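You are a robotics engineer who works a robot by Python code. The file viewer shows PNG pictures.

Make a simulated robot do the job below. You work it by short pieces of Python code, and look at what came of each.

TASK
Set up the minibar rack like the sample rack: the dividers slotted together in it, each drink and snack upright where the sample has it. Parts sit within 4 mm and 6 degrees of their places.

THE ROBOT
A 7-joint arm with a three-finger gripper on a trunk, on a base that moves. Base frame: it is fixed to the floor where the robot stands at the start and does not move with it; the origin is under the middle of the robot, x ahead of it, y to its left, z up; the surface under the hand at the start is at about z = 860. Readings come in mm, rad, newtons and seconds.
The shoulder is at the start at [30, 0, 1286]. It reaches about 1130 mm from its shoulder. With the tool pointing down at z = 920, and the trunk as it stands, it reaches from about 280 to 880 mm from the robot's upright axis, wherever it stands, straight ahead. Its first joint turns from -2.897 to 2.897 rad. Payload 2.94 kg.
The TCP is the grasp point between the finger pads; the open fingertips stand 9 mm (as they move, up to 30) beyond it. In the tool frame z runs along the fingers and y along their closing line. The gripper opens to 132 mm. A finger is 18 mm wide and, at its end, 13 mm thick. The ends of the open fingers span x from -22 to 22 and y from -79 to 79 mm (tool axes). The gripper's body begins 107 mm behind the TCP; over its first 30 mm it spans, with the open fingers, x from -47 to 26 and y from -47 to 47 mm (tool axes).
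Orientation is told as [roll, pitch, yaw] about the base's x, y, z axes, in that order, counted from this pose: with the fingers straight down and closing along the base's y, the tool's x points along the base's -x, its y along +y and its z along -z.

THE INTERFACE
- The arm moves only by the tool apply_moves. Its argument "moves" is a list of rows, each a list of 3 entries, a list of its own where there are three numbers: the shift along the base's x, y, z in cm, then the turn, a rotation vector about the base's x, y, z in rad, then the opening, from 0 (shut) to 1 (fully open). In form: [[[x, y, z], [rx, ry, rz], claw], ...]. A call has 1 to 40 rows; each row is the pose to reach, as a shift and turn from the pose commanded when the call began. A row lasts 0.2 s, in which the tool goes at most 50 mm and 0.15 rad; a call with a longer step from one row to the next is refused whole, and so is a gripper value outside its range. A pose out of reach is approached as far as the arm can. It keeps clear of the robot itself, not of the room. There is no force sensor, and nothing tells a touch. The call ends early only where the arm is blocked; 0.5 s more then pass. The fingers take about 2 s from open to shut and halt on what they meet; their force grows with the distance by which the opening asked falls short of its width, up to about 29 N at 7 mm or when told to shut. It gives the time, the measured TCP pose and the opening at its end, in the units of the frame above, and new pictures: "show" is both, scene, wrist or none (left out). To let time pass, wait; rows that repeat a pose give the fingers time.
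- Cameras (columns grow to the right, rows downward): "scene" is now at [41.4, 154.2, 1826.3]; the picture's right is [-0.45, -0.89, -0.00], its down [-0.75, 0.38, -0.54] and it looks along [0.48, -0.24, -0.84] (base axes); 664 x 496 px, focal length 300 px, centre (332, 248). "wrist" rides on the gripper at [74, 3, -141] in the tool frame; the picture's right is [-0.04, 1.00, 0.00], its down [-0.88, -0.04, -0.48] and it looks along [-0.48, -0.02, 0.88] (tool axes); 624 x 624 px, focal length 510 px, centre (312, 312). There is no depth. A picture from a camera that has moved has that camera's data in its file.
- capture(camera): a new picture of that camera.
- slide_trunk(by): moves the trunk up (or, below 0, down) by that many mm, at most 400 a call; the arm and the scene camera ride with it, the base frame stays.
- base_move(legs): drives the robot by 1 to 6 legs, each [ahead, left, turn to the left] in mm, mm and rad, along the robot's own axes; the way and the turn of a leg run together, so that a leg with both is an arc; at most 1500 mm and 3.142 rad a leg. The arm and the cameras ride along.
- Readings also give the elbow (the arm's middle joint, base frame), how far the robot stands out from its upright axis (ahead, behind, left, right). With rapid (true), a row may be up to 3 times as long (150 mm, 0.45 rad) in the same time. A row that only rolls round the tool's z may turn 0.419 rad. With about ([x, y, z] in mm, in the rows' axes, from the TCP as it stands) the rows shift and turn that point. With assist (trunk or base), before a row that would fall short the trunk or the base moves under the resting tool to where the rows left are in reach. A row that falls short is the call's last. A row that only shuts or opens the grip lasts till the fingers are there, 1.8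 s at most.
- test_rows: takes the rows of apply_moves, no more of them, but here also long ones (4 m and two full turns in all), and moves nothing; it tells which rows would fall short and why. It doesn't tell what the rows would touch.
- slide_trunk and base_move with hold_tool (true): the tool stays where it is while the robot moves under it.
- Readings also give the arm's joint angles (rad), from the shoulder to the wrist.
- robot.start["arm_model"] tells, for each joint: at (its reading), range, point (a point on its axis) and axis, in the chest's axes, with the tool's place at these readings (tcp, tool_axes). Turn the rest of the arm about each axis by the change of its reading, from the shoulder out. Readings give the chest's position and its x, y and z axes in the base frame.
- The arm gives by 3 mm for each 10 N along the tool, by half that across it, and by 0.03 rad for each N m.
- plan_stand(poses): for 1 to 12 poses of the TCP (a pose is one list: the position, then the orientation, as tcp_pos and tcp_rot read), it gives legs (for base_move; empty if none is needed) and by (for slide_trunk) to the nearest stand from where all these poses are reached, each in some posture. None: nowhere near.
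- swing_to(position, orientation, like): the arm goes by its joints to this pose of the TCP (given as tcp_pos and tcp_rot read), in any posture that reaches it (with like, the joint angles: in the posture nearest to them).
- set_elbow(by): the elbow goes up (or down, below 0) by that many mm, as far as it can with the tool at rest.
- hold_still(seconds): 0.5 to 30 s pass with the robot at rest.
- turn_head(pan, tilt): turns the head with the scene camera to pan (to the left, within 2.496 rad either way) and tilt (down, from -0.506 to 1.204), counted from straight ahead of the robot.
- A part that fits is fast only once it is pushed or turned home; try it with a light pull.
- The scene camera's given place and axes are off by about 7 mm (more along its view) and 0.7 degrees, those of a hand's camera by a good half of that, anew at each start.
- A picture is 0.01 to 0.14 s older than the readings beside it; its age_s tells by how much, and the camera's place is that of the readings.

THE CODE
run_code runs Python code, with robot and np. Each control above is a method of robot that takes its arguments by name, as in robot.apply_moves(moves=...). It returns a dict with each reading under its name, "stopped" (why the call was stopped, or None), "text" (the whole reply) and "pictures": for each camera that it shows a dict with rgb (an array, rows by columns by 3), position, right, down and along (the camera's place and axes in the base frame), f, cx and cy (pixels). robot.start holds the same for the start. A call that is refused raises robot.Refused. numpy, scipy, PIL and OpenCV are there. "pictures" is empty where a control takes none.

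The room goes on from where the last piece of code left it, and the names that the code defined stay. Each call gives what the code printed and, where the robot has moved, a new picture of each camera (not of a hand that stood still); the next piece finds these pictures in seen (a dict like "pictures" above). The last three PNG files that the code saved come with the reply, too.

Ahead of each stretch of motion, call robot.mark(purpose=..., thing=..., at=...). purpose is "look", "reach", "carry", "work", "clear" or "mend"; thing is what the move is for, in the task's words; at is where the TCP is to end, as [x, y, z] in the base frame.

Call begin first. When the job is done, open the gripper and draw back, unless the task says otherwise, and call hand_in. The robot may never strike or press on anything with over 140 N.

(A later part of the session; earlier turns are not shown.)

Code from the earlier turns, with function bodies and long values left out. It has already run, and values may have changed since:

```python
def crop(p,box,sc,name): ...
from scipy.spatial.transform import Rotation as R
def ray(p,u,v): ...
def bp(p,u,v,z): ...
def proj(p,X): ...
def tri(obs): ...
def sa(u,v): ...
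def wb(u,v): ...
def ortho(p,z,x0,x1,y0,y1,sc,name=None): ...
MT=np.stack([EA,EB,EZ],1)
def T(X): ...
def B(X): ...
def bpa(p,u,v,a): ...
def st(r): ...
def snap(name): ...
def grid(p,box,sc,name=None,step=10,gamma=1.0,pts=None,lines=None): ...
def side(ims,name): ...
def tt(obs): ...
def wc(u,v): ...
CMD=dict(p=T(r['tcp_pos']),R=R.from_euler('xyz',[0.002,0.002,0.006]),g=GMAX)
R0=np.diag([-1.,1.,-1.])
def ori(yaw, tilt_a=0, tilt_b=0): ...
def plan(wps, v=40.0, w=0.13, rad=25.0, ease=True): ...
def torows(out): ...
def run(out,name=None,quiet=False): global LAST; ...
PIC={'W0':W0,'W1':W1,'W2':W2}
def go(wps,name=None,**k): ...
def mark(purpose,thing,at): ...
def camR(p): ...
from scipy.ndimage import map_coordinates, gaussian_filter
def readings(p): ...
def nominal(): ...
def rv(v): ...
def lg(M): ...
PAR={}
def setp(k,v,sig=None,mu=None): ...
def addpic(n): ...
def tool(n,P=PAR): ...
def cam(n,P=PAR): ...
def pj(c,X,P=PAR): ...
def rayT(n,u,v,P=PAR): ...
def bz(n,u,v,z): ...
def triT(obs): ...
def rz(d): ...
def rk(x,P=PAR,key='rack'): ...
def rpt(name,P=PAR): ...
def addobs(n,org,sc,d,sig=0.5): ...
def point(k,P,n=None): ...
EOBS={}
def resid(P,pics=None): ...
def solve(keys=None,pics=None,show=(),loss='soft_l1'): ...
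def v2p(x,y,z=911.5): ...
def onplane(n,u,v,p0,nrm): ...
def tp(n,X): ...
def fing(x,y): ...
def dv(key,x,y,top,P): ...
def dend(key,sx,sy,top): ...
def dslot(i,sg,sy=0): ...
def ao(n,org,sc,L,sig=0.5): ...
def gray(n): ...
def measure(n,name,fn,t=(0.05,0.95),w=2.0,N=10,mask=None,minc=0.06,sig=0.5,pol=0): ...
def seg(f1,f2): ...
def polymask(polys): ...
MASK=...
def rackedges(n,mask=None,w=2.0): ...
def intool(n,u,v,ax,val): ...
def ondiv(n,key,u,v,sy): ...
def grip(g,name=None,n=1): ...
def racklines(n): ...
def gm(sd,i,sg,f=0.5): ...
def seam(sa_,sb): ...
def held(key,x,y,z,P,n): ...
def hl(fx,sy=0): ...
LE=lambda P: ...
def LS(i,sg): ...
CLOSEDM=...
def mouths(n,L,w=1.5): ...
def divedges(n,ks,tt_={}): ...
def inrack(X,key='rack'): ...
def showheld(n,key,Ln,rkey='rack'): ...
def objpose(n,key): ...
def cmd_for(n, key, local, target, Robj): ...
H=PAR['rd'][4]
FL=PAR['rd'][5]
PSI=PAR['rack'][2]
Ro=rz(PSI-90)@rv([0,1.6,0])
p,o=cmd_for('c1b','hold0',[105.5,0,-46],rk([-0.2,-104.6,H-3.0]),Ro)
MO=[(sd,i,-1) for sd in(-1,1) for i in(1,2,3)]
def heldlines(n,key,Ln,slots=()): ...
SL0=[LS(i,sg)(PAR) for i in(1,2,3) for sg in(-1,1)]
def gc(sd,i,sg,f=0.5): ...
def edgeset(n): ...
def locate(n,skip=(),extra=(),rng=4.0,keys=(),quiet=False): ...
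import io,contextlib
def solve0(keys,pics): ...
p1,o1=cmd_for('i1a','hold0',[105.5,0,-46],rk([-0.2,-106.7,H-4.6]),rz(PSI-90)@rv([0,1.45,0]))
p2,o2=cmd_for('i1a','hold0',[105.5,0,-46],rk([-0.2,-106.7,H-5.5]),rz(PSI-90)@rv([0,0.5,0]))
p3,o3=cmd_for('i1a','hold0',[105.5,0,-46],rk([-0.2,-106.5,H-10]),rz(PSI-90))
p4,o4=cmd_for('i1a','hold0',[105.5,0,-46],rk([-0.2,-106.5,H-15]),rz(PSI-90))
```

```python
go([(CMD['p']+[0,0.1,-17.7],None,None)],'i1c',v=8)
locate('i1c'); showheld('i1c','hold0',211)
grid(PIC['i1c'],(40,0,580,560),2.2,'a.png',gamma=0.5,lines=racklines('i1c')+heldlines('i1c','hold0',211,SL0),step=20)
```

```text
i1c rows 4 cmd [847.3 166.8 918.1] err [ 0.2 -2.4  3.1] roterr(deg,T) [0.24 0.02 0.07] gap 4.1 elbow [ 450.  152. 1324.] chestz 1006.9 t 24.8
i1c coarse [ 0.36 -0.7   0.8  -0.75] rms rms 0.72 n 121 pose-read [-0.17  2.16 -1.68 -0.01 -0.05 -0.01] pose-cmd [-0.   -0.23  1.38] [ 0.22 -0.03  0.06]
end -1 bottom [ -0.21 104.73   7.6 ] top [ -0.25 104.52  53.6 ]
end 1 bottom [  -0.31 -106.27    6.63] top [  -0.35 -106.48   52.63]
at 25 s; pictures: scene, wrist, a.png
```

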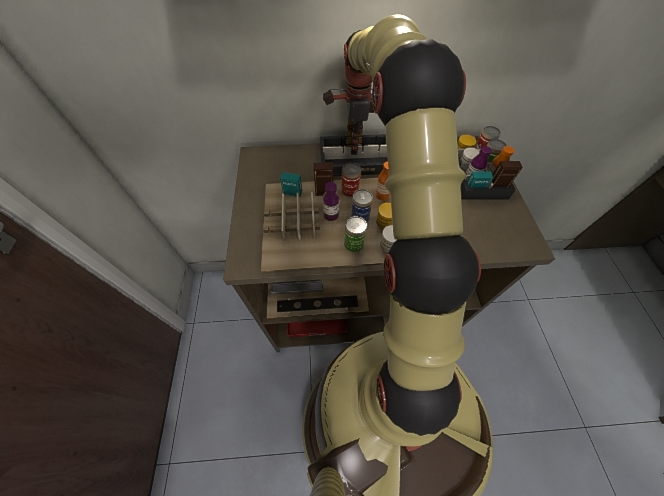

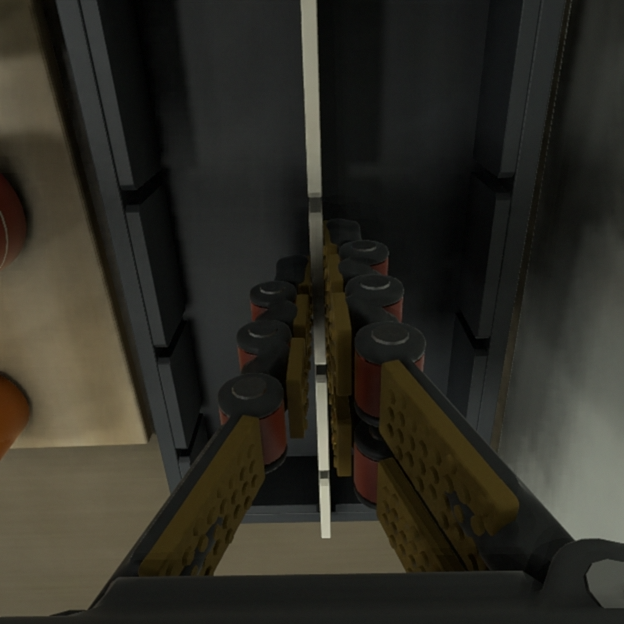

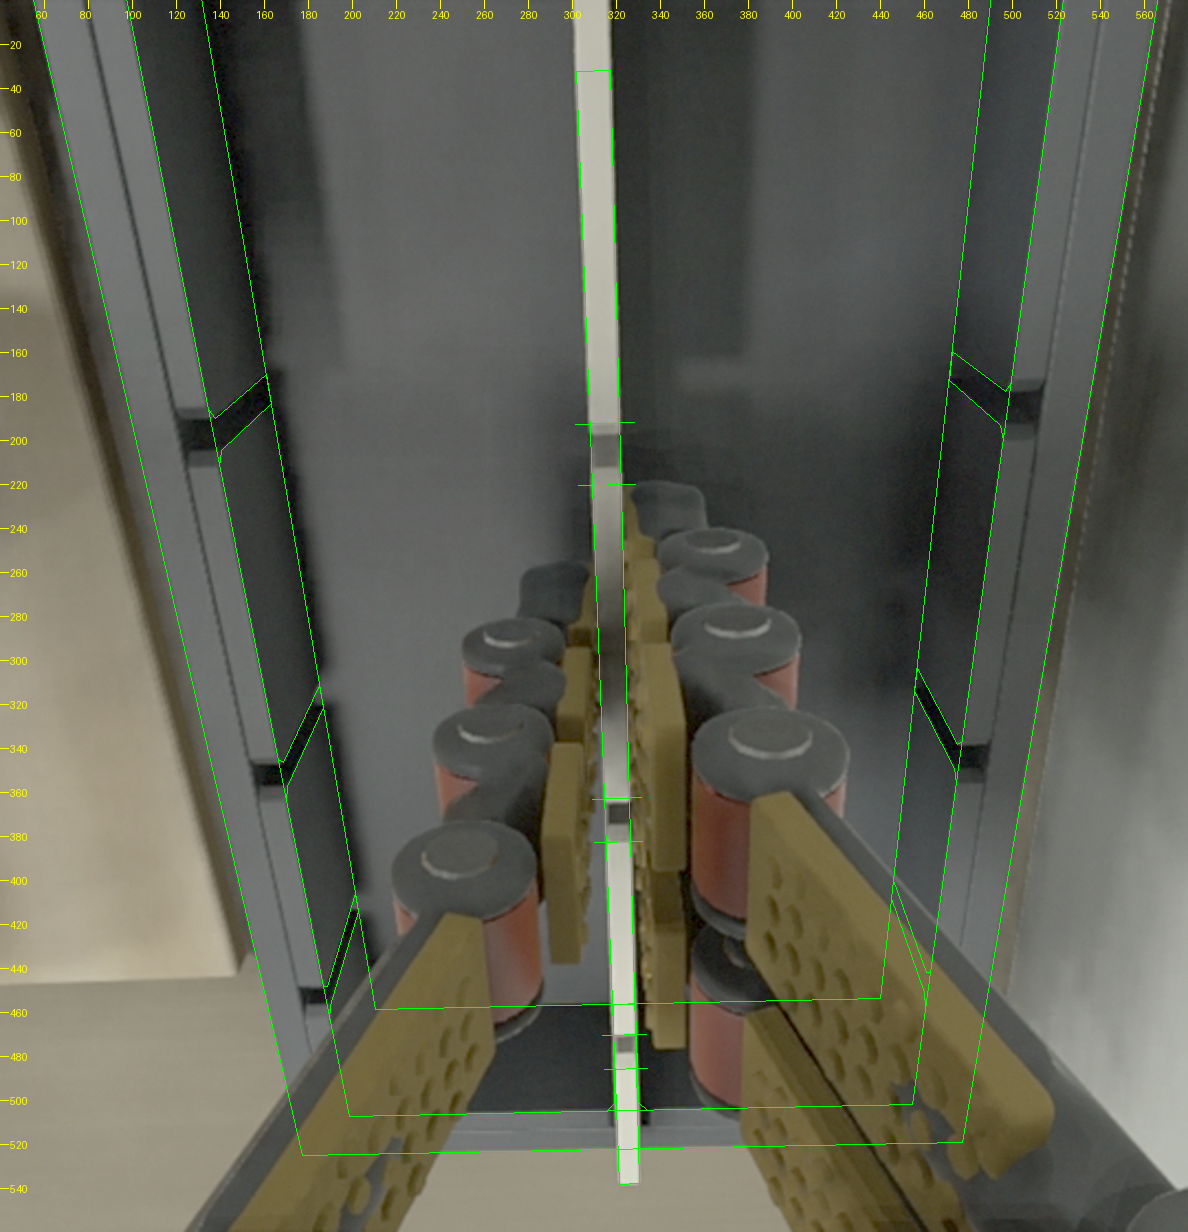

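```python
print('purple',triT([('v1',507.5,165),('v2',184,197)]))
PAR['d3'],PAR['d2'],PAR['d1']
def dgrip(k): return dv(k,-31,0,1,PAR)
mark('clear','long divider',[847,172,985])
grip(20)
g=dgrip('d3'); print(g)
mark('reach','first short divider',[g[0],g[1],919])
go([([847.3,167,985],None,None),([780,370,1010],-45,None),([g[0]+10,g[1]-0.5,1000],0.5,None),([g[0],g[1]-0.5,968],0.5,20)],'h3',rad=40)
addpic('h3')
def divlines(n,ks):
    return [pj(cam(n),np.array([dend(k,sx,sy,1)(PAR,n) for sx,sy in((-1,-1),(1,-1),(1,1),(-1,1),(-1,-1))])) for k in ks]
grid(PIC['h3'],(60,130,460,500),3.4,'a.png',gamma=0.8,lines=divlines('h3',('d1','d2','d3')),step=20)
```

```text
purple (array([617.874, 252.666, 983.169]), [0.14, 0.17])
 rows 1 cmd [847.3 166.8 918.1] err [-0.6  0.2  2.1] roterr(deg,T) [0.24 0.02 0.07] gap 20.0 elbow [ 450.  152. 1324.] chestz 1006.9 t 25.9
[573.093 382.266 912.022]
h3 rows 16 cmd [573.1 381.8 968. ] err [-0.7  1.7  0.1] roterr(deg,T) [-0.23  0.17  0.03] gap 20.0 elbow [ 249.  201. 1429.] chestz 1011.7 t 30.0
at 30 s; pictures: scene, wrist, a.png
```

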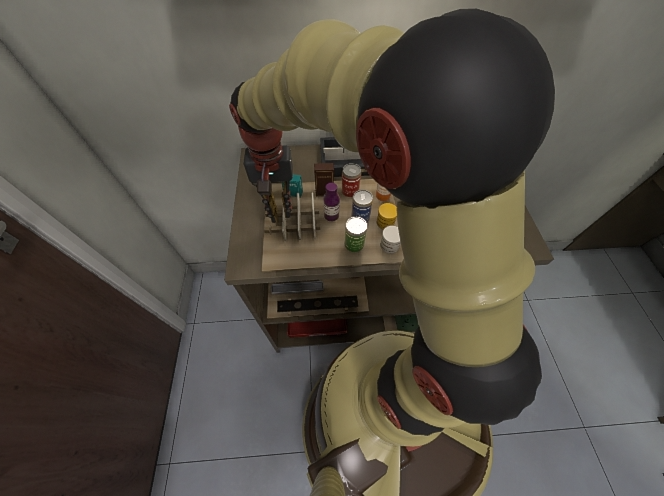

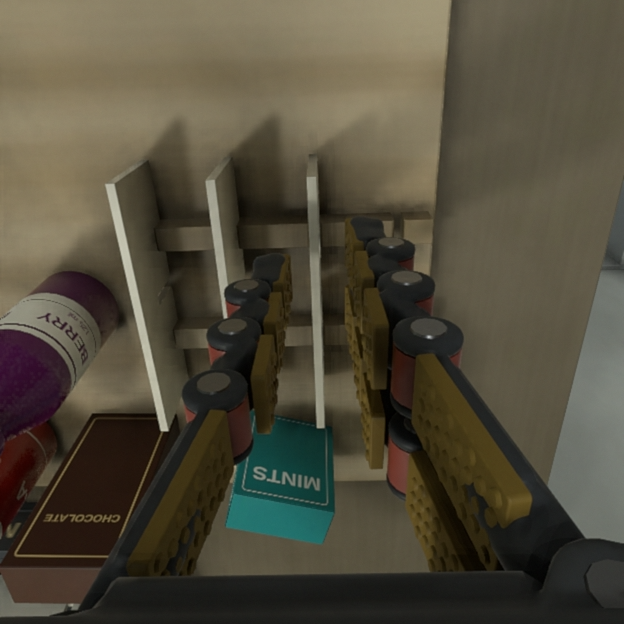

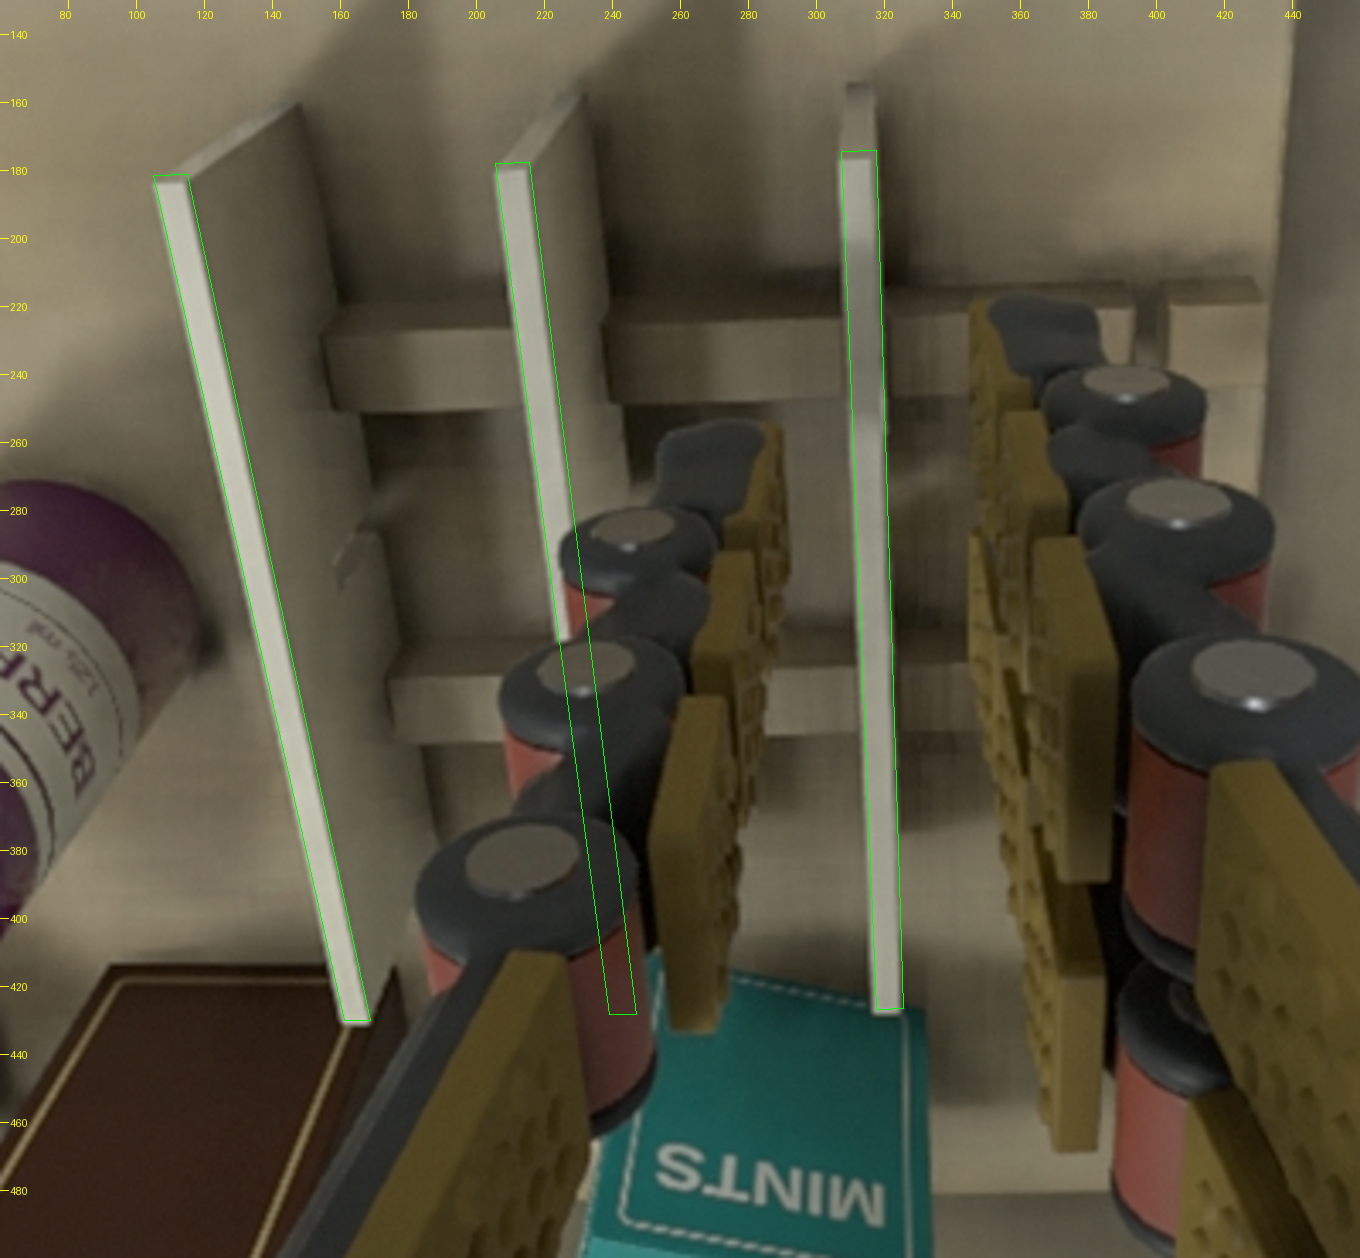

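```python
def fitdivs(n,ks,tt_={}):
    addpic(n)
    for w in(3.5,1.5):
        for k in ks:
            t=tt_.get(k,(0.03,0.97))
            for sy in(-1,1): measure(n,k+'s%d'%sy,seg(dend(k,-1,sy,1),dend(k,1,sy,1)),t=t,N=12,w=w)
            for sx in(-1,1):
                if sx<0 or t[1]>.9: measure(n,k+'e%d'%sx,seg(dend(k,sx,-1,1),dend(k,sx,1,1)),t=(.2,.8),sig=0.25,w=w)
        rms=solve0(['pose_'+n],[n])
    t,Rt=tool(n); c=PIC[n]['cmd']; print(n,rms,'pose-cmd',np.round(t-c['p'],2),np.round(lg(Rt@(MT.T@c['R'].as_matrix()@R0).T),2))
fitdivs('h3',('d1','d2','d3'),{'d2':(.03,.3)})
go([([573.2,381.4,919],0.5,16)],'g3a',v=25)
grip(0,'g3b')
GR=PAR['gr']
tg=rk([-31,GR[1],0]); print(tg)
mark('carry','first short divider',[tg[0],tg[1],920])
go([([573.2,381.4,1005],None,None),([778,352,1005],None,None),([816,240,995],PSI,None),([tg[0],tg[1]-0.7,975],PSI,None)],'c3',rad=45)
addpic('c3')
grid(PIC['c3'],(0,100,624,580),2.4,'a.png',gamma=0.55,lines=racklines('c3'),step=20)
side([grid(PIC[n],(280,140,350,520),3.5,gamma=0.7,step=20) for n in('g3a','g3b','c3')],'b.png')
```

```text
h3 rms 0.67 n 127 pose-cmd [-1.56  2.24 -0.09] [-0.36  0.2   0.02]
g3a rows 3 cmd [573.2 381.4 919. ] err [-1.9  0.1 -1.1] roterr(deg,T) [-0.23 -0.06  0.03] gap 16.0 elbow [ 266.  211. 1416.] chestz 1011.7 t 31.2
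g3b rows 1 cmd [573.2 381.4 919. ] err [-2.5  0.9 -1.8] roterr(deg,T) [-0.29  0.05  0.03] gap 4.1 elbow [ 267.  211. 1419.] chestz 1011.7 t 32.4
[816.349  87.272 860.591]
c3 rows 16 cmd [816.3  86.6 975. ] err [-3.3 -1.3 -1.9] roterr(deg,T) [-0.17  0.06 -0.09] gap 4.1 elbow [ 406.  121. 1361.] chestz 1010.6 t 36.8
at 37 s; pictures: scene, wrist, a.png, b.png
```

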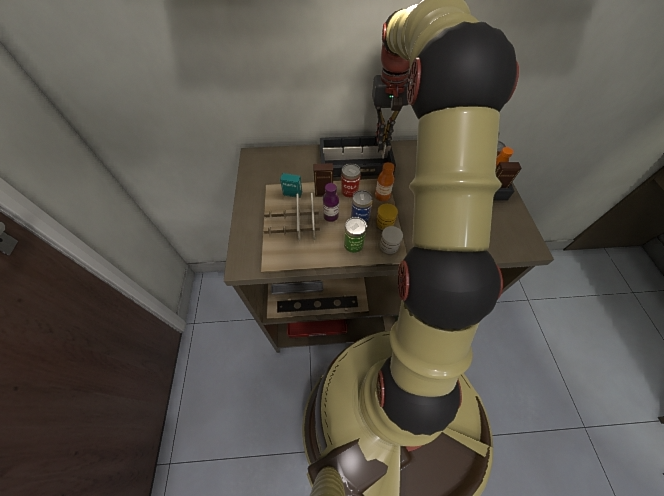

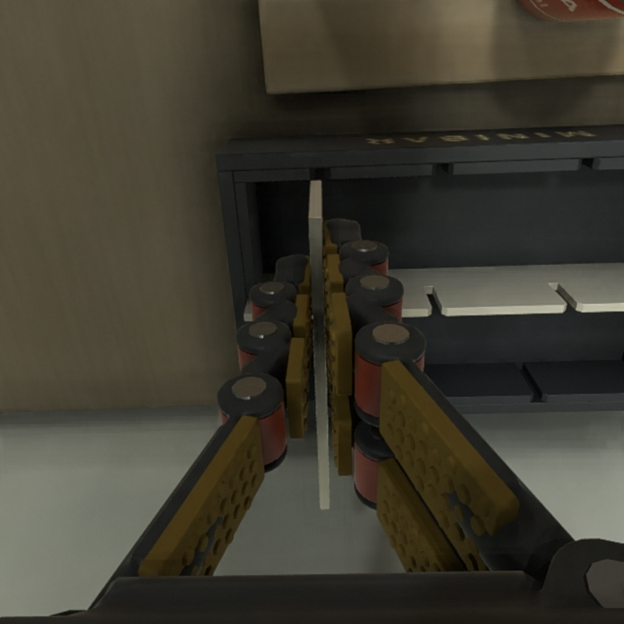

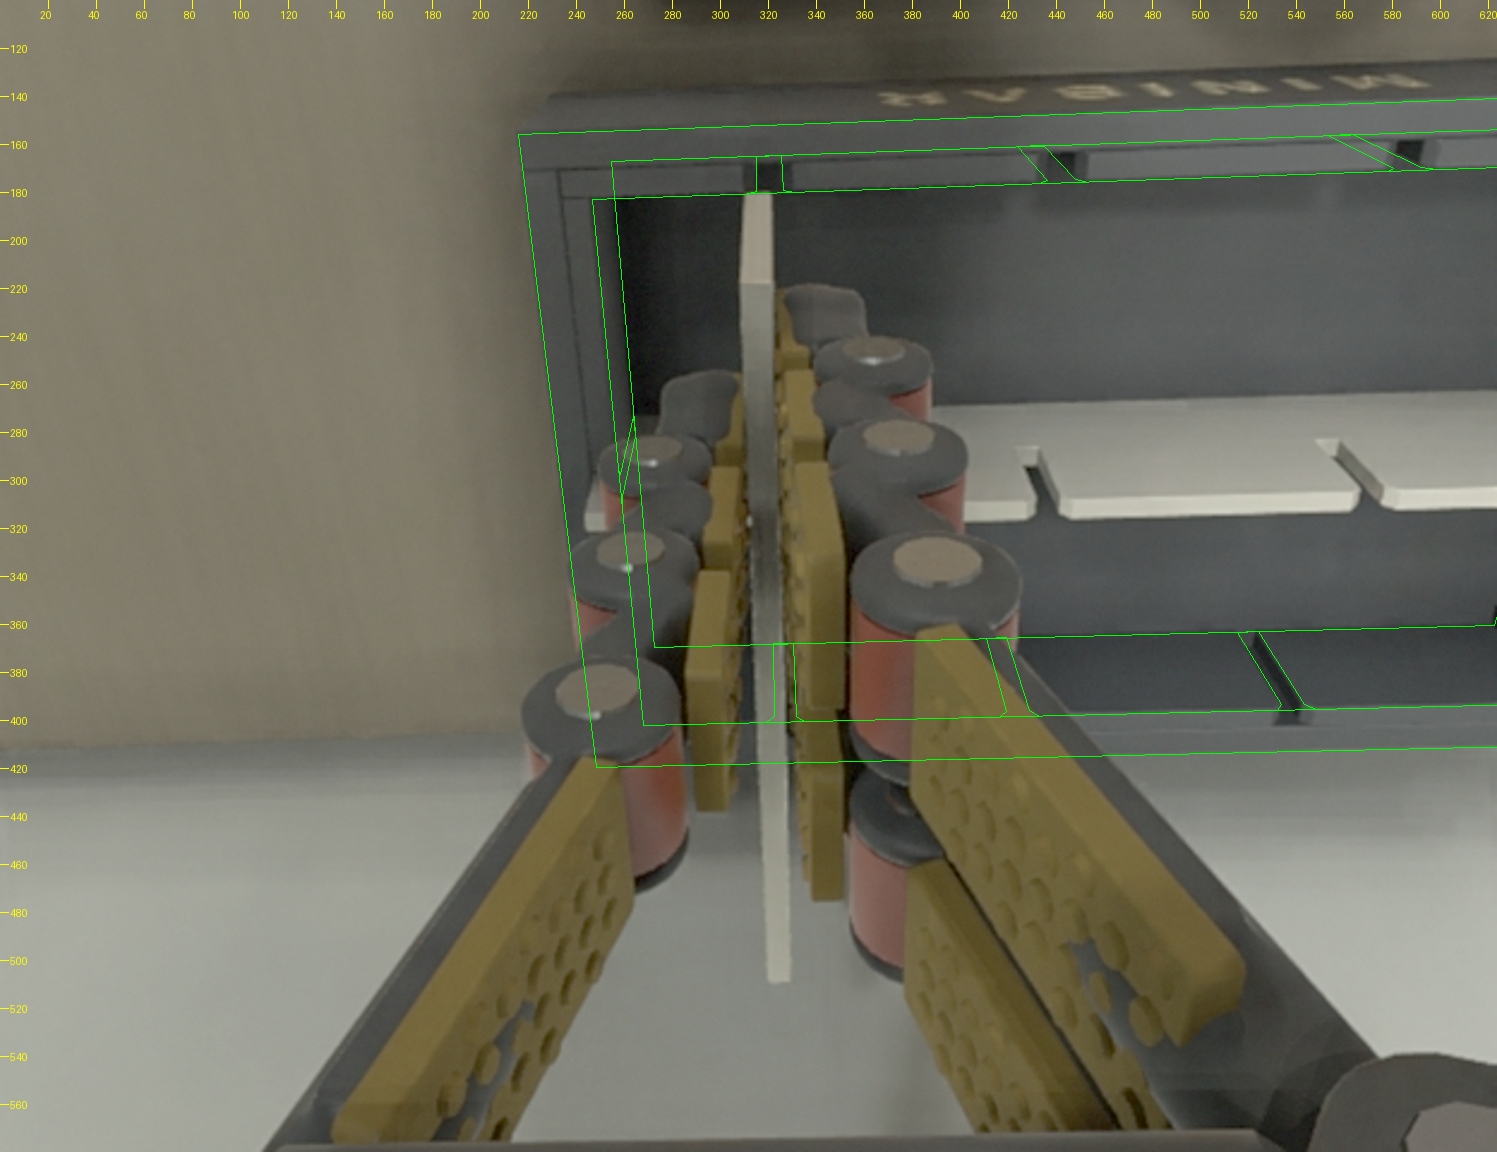

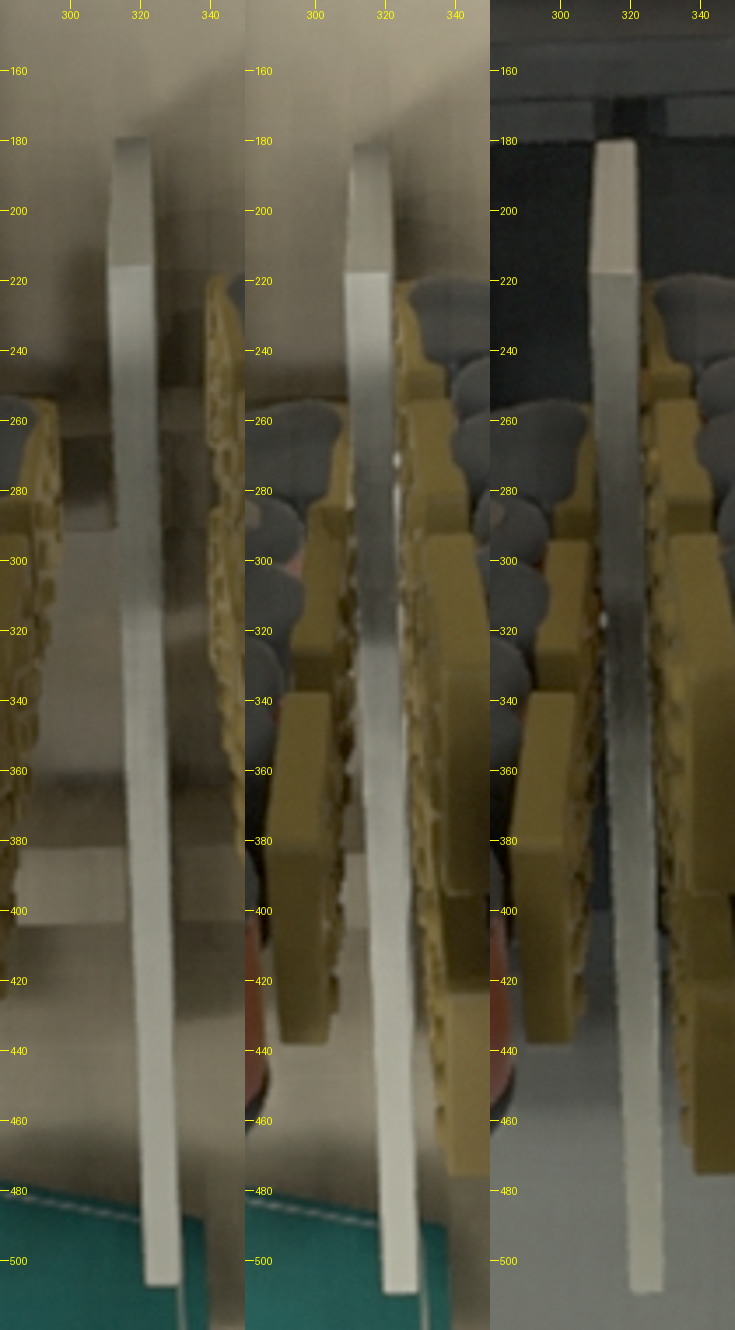

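```python
def hs(key,sx,sy,z): return lambda P,n: held(key,sx*P['sl'][0]/2,sy*P['dth'][0]/2,z*(P['dz'][1]-P['dz'][0]),P,n)
def fitheld(n,key,npre,dk):
    t,Rt=tool(npre); q=PAR[dk]
    mu=np.concatenate([Rt.T@(np.array([q[0],q[1],PAR['dz'][1]])-t),lg(Rt.T@rz(q[2])@R0.T)]); print('before grip',np.round(mu,2))
    mu[1]=0; mu[3]=0; mu[5]=0; mu[0]-=0.3; mu[2]-=0.6
    if key not in PAR: setp(key,mu,[1.,1,.8,.7,.4,1])
    for w in(3.5,1.5):
        for sy in(-1,1):
            measure(n,'hs%d'%sy,seg(hs(key,-1,sy,0),hs(key,1,sy,0)),t=(.75,.98),N=8,w=w)
            measure(n,'hv%d'%sy,seg(hs(key,-1,sy,0),hs(key,-1,sy,-1)),t=(.05,.95),N=8,w=w)
        for nm,sx,z in(('hn',-1,0),('hb',-1,-1),('hf',1,0)): measure(n,nm,seg(hs(key,sx,-1,z),hs(key,sx,1,z)),t=(.2,.8),sig=.25,w=w,minc=.03)
        rms=solve0([key],[n])
    print(key,rms,np.round(PAR[key],2))
fitdivs('g3a',('d1','d2','d3'),{'d2':(.03,.2)})
fitheld('c3','hold3','g3a','d3')
SHM=polymask([CLOSEDM[0],[(304,174),(327,174),(328,230),(305,260)]])
MASK['c3']=SHM
EX=[('itF',seg('it_FR','it_FL'),30,(.03,.97),.5)]
locate('c3',extra=EX); SLn=PAR['sl'][0]; showheld('c3','hold3',SLn); print('groove backs +-',PAR['rd'][0]-PAR['rd'][2],'grooves',PAR['gr'][:4])
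def shortlines(n,key): return [pj(cam(n),np.array([hs(key,*c)(PAR,n) for c in((-1,-1,0),(1,-1,0),(1,1,0),(-1,1,0),(-1,-1,0),(-1,-1,-1),(-1,1,-1),(-1,1,0))]))]
def longlines(n):
    z=FL+46; return [pj(cam(n),np.array([rk([sx*2,y,z]) for sx,y in((-1,-106.4),(-1,106.4),(1,106.4),(1,-106.4),(-1,-106.4))]))]+[pj(cam(n),np.array([rk([x,PAR['gr'][i]+sg*4.3,z]) for x in(-4,4)])) for i in(1,2,3) for sg in(-1,1)]
grid(PIC['c3'],(200,120,624,530),3.4,'a.png',gamma=0.55,lines=racklines('c3')+shortlines('c3','hold3')+longlines('c3'),step=20)
```

```text
g3a rms 0.51 n 127 pose-cmd [-1.86  0.26 -1.01] [-0.27 -0.07  0.06]
before grip [-32.75   0.62   6.    -0.27   0.07  -0.02]
hold3 rms 0.56 n 90 [-33.07  -0.01   5.    -0.27   0.27   0.06]
c3 coarse [ 0.33 -0.1  -0.1   0.  ] rms rms 0.68 n 151 pose-read [ 0.4   0.46 -0.08 -0.05 -0.07 -0.02] pose-cmd [-2.91 -0.82 -1.98] [-0.22 -0.01 -0.11]
end -1 bottom [-64.44 -71.56  61.72] top [-64.23 -71.6  107.72]
end 1 bottom [ 62.36 -71.93  61.16] top [ 62.57 -71.97 107.15]
groove backs +- 63.90368938274389 grooves [ -0.491 -70.156 -18.062  42.919]
at 37 s; pictures: a.png
```

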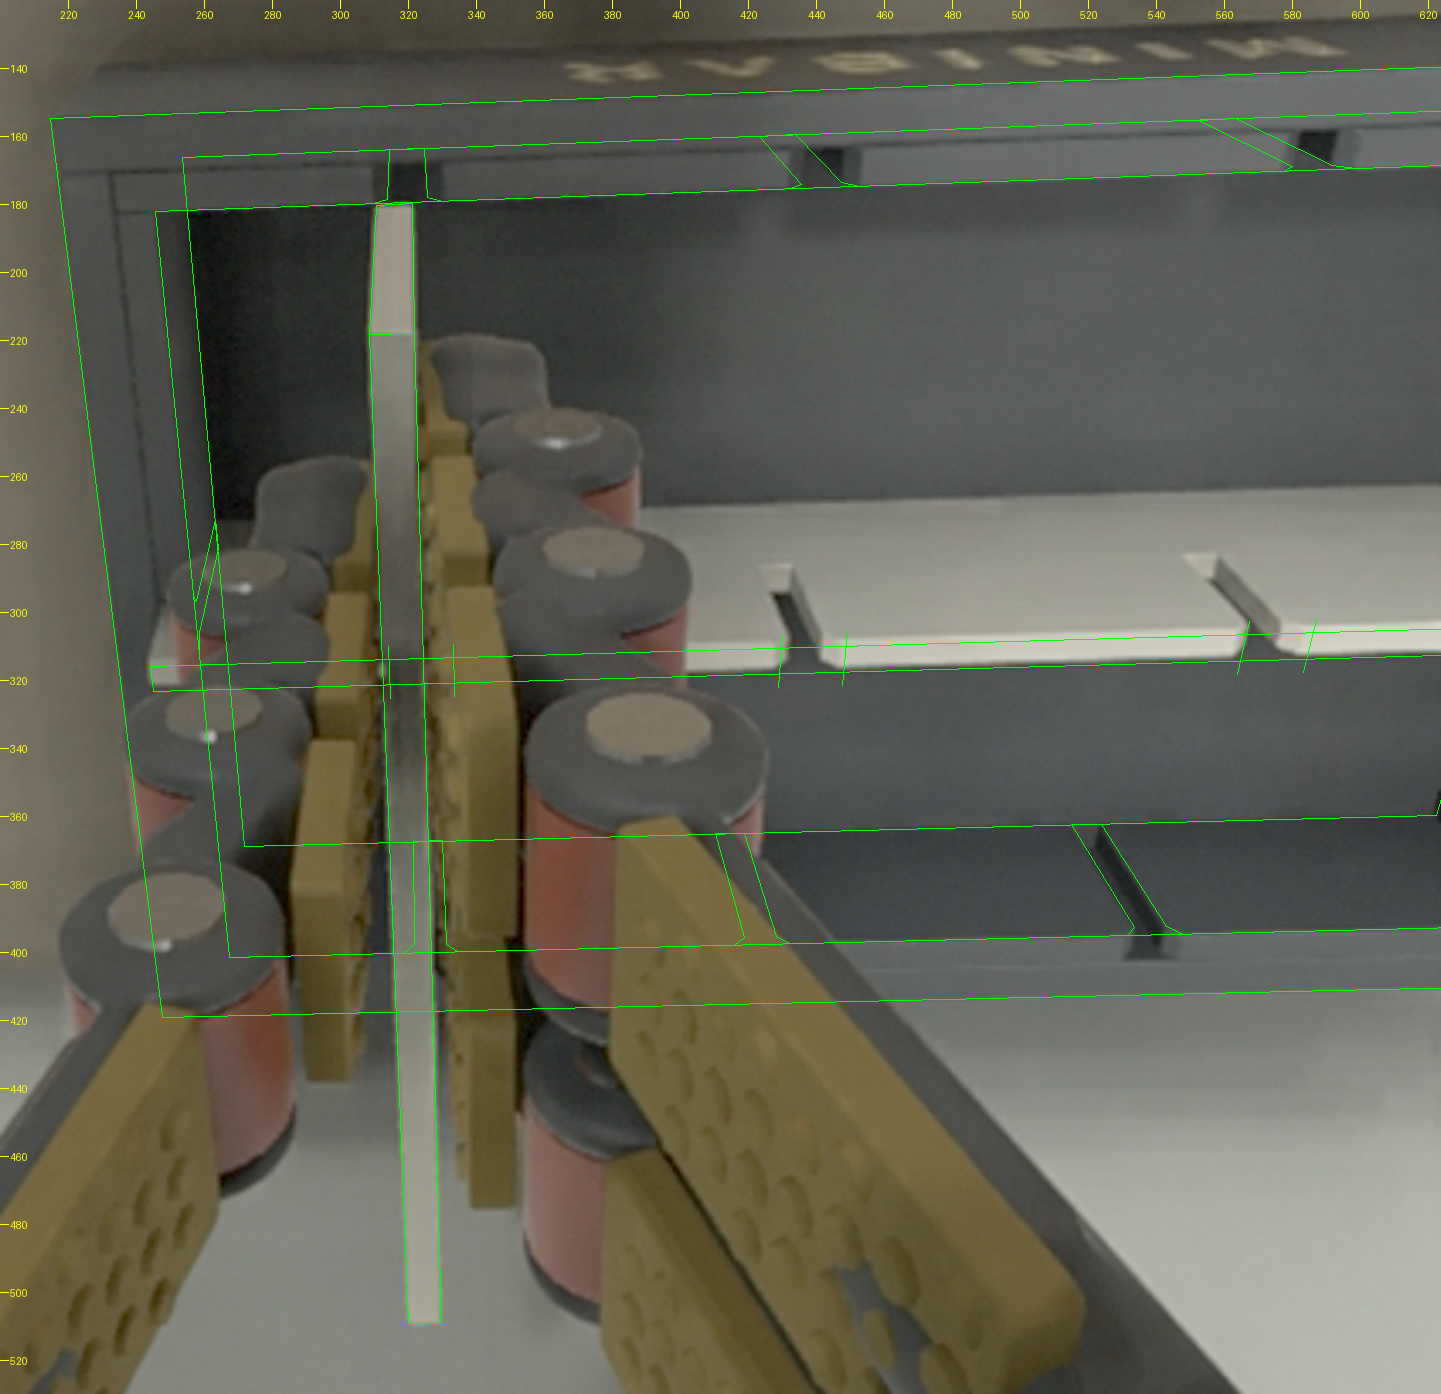

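```python
def short_in(n,key,gb,name):
    Ro=rz(PSI)@rv([0,-2.3,0]); c=[-SLn/2,0,-46]
    p1,o1=cmd_for(n,key,c,rk([-62.3,gb,56]),rz(PSI)@rv([0,-1,0]))
    p2,o2=cmd_for(n,key,c,rk([-62.0,gb,H-3.3]),Ro)
    go([(p1,o1,None),(p2,o2,None)],name,v=9,rad=2)
    MASK[name]=SHM; locate(name,extra=EX); showheld(name,key,SLn)
    grid(PIC[name],(100,120,624,560),2.6,'a.png',gamma=0.55,lines=racklines(name)+shortlines(name,key),step=20)
mark('work','first short divider',[tg[0],tg[1],919])
short_in('c3','hold3',-70.3,'i3a')
```

```text
i3a rows 4 cmd [816.5  88.  949.6] err [-1.6 -0.1 -1.1] roterr(deg,T) [-0.23  0.09  0.03] gap 4.1 elbow [ 409.  119. 1361.] chestz 1010.6 t 38.1
i3a coarse [ 0.33 -0.7  -0.1   0.  ] rms rms 0.64 n 111 pose-read [-0.66  0.25  0.03 -0.04 -0.06  0.07] pose-cmd [-2.27  0.18 -1.05] [-0.27  0.03  0.09]
end -1 bottom [-61.41 -69.45  35.94] top [-63.22 -69.42  81.91]
end 1 bottom [ 65.3  -68.99  40.93] top [ 63.49 -68.95  86.9 ]
at 38 s; pictures: scene, wrist, a.png
```

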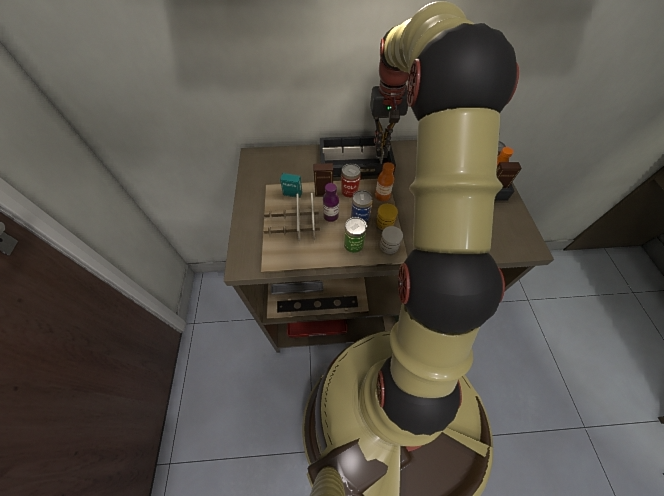

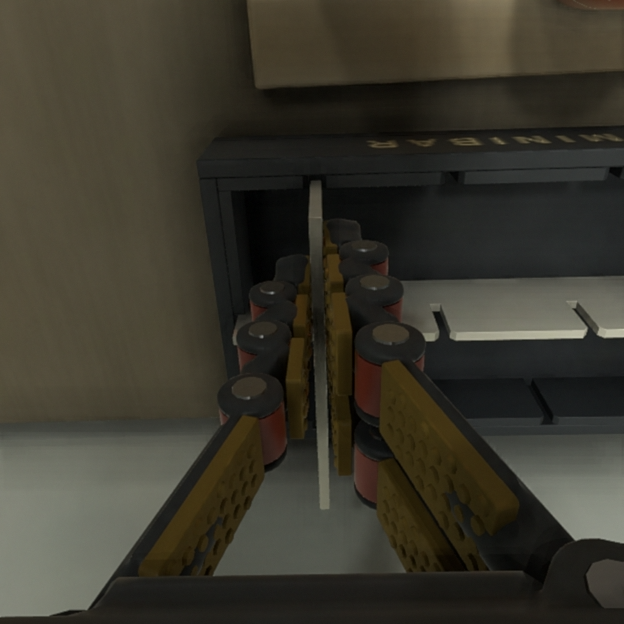

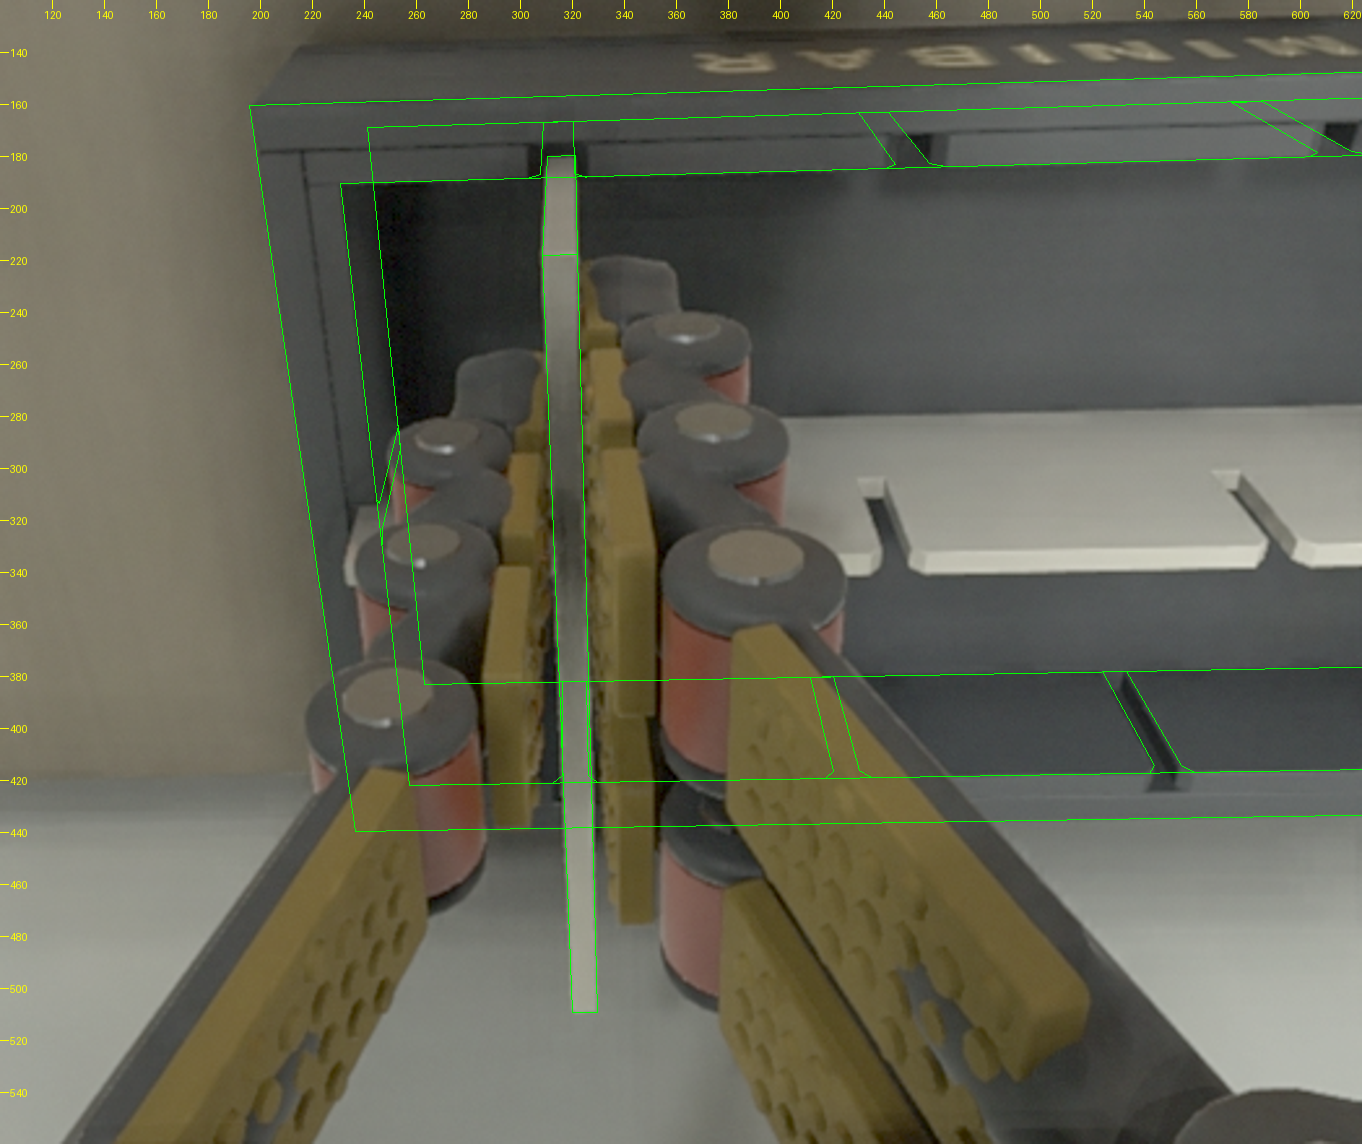

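```python
def short_level(n,key,gb,name,zend=None):
    c=[-SLn/2,0,-46]
    W=[cmd_for(n,key,c,rk([a,gb,z]),rz(PSI)@rv([0,-tl,0])) for a,z,tl in((-63.6,H-3.6,2.2),(-63.7,H-4.2,1.0),(-63.6,H-6,0),(-63.5,H-10,0),(-63.5,H-15,0))]
    run([(p,o,0) for p,o in W],name)
    MASK[name]=SHM; locate(name,extra=EX); showheld(name,key,SLn)
    grid(PIC[name],(100,120,624,560),2.6,'a.png',gamma=0.55,lines=racklines(name)+shortlines(name,key),step=20)
short_level('i3a','hold3',-70.1,'i3b')
```

```text
i3b rows 5 cmd [816.4  87.2 935.8] err [-1.5 -0.4  1.2] roterr(deg,T) [-0.05  0.01 -0.04] gap 4.1 elbow [ 420.  122. 1351.] chestz 1010.6 t 39.4
i3b coarse [ 0.33 -0.7  -0.1  -0.75] rms rms 0.69 n 109 pose-read [ 0.16  0.88 -1.1  -0.07 -0.03  0.03] pose-cmd [-1.37  0.52  0.14] [-0.13 -0.02 -0.01]
end -1 bottom [-62.56 -69.57  24.44] top [-62.6  -69.68  70.44]
end 1 bottom [ 64.25 -69.82  24.55] top [ 64.21 -69.93  70.55]
at 39 s; pictures: scene, wrist, a.png
```

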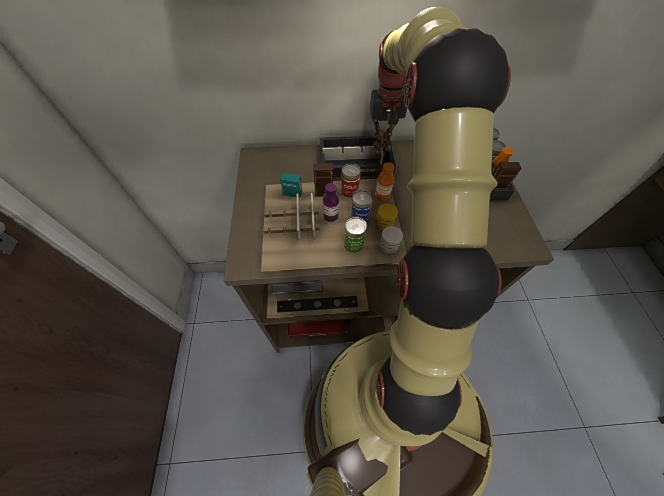

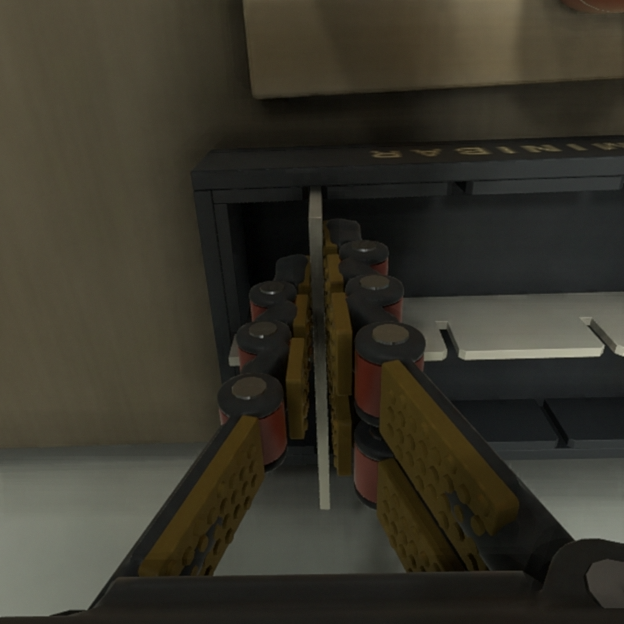

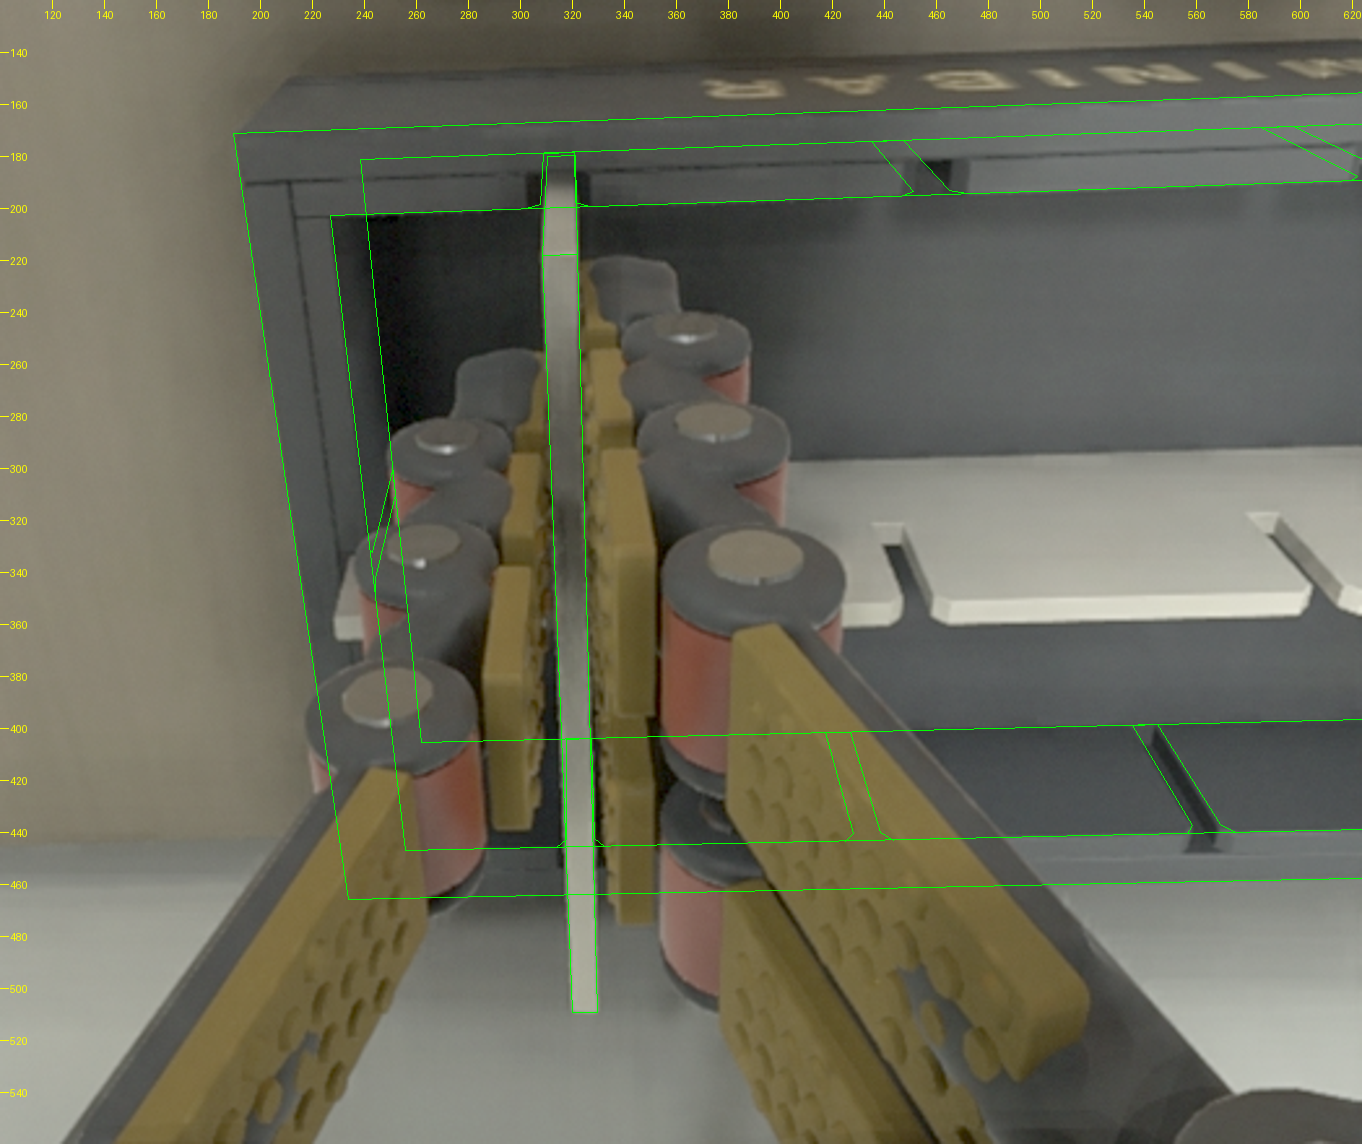

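```python
def short_seat(key,dz,name):
    go([(CMD['p']+[0,0,-dz],None,None)],name,v=8)
    MASK[name]=SHM; locate(name,extra=EX); showheld(name,key,SLn)
    grid(PIC[name],(100,120,624,560),2.6,'a.png',gamma=0.55,lines=racklines(name)+shortlines(name,key),step=20)
short_seat('hold3',18.5,'i3c')
```

```text
i3c rows 4 cmd [816.4  87.2 917.3] err [-1.1  0.6  1.3] roterr(deg,T) [-0.17  0.13  0.07] gap 4.1 elbow [ 424.  118. 1345.] chestz 1010.6 t 40.5
i3c coarse [ 0.32 -0.4  -0.7  -0.75] rms rms 0.76 n 104 pose-read [-0.43  0.07 -0.47 -0.02 -0.12 -0.03] pose-cmd [-1.58  0.63  0.87] [-0.18  0.01  0.04]
end -1 bottom [-62.79 -69.54   6.69] top [-62.81 -69.6   52.69]
end 1 bottom [ 64.02 -69.67   6.74] top [ 64.   -69.73  52.74]
at 41 s; pictures: scene, wrist, a.png
```

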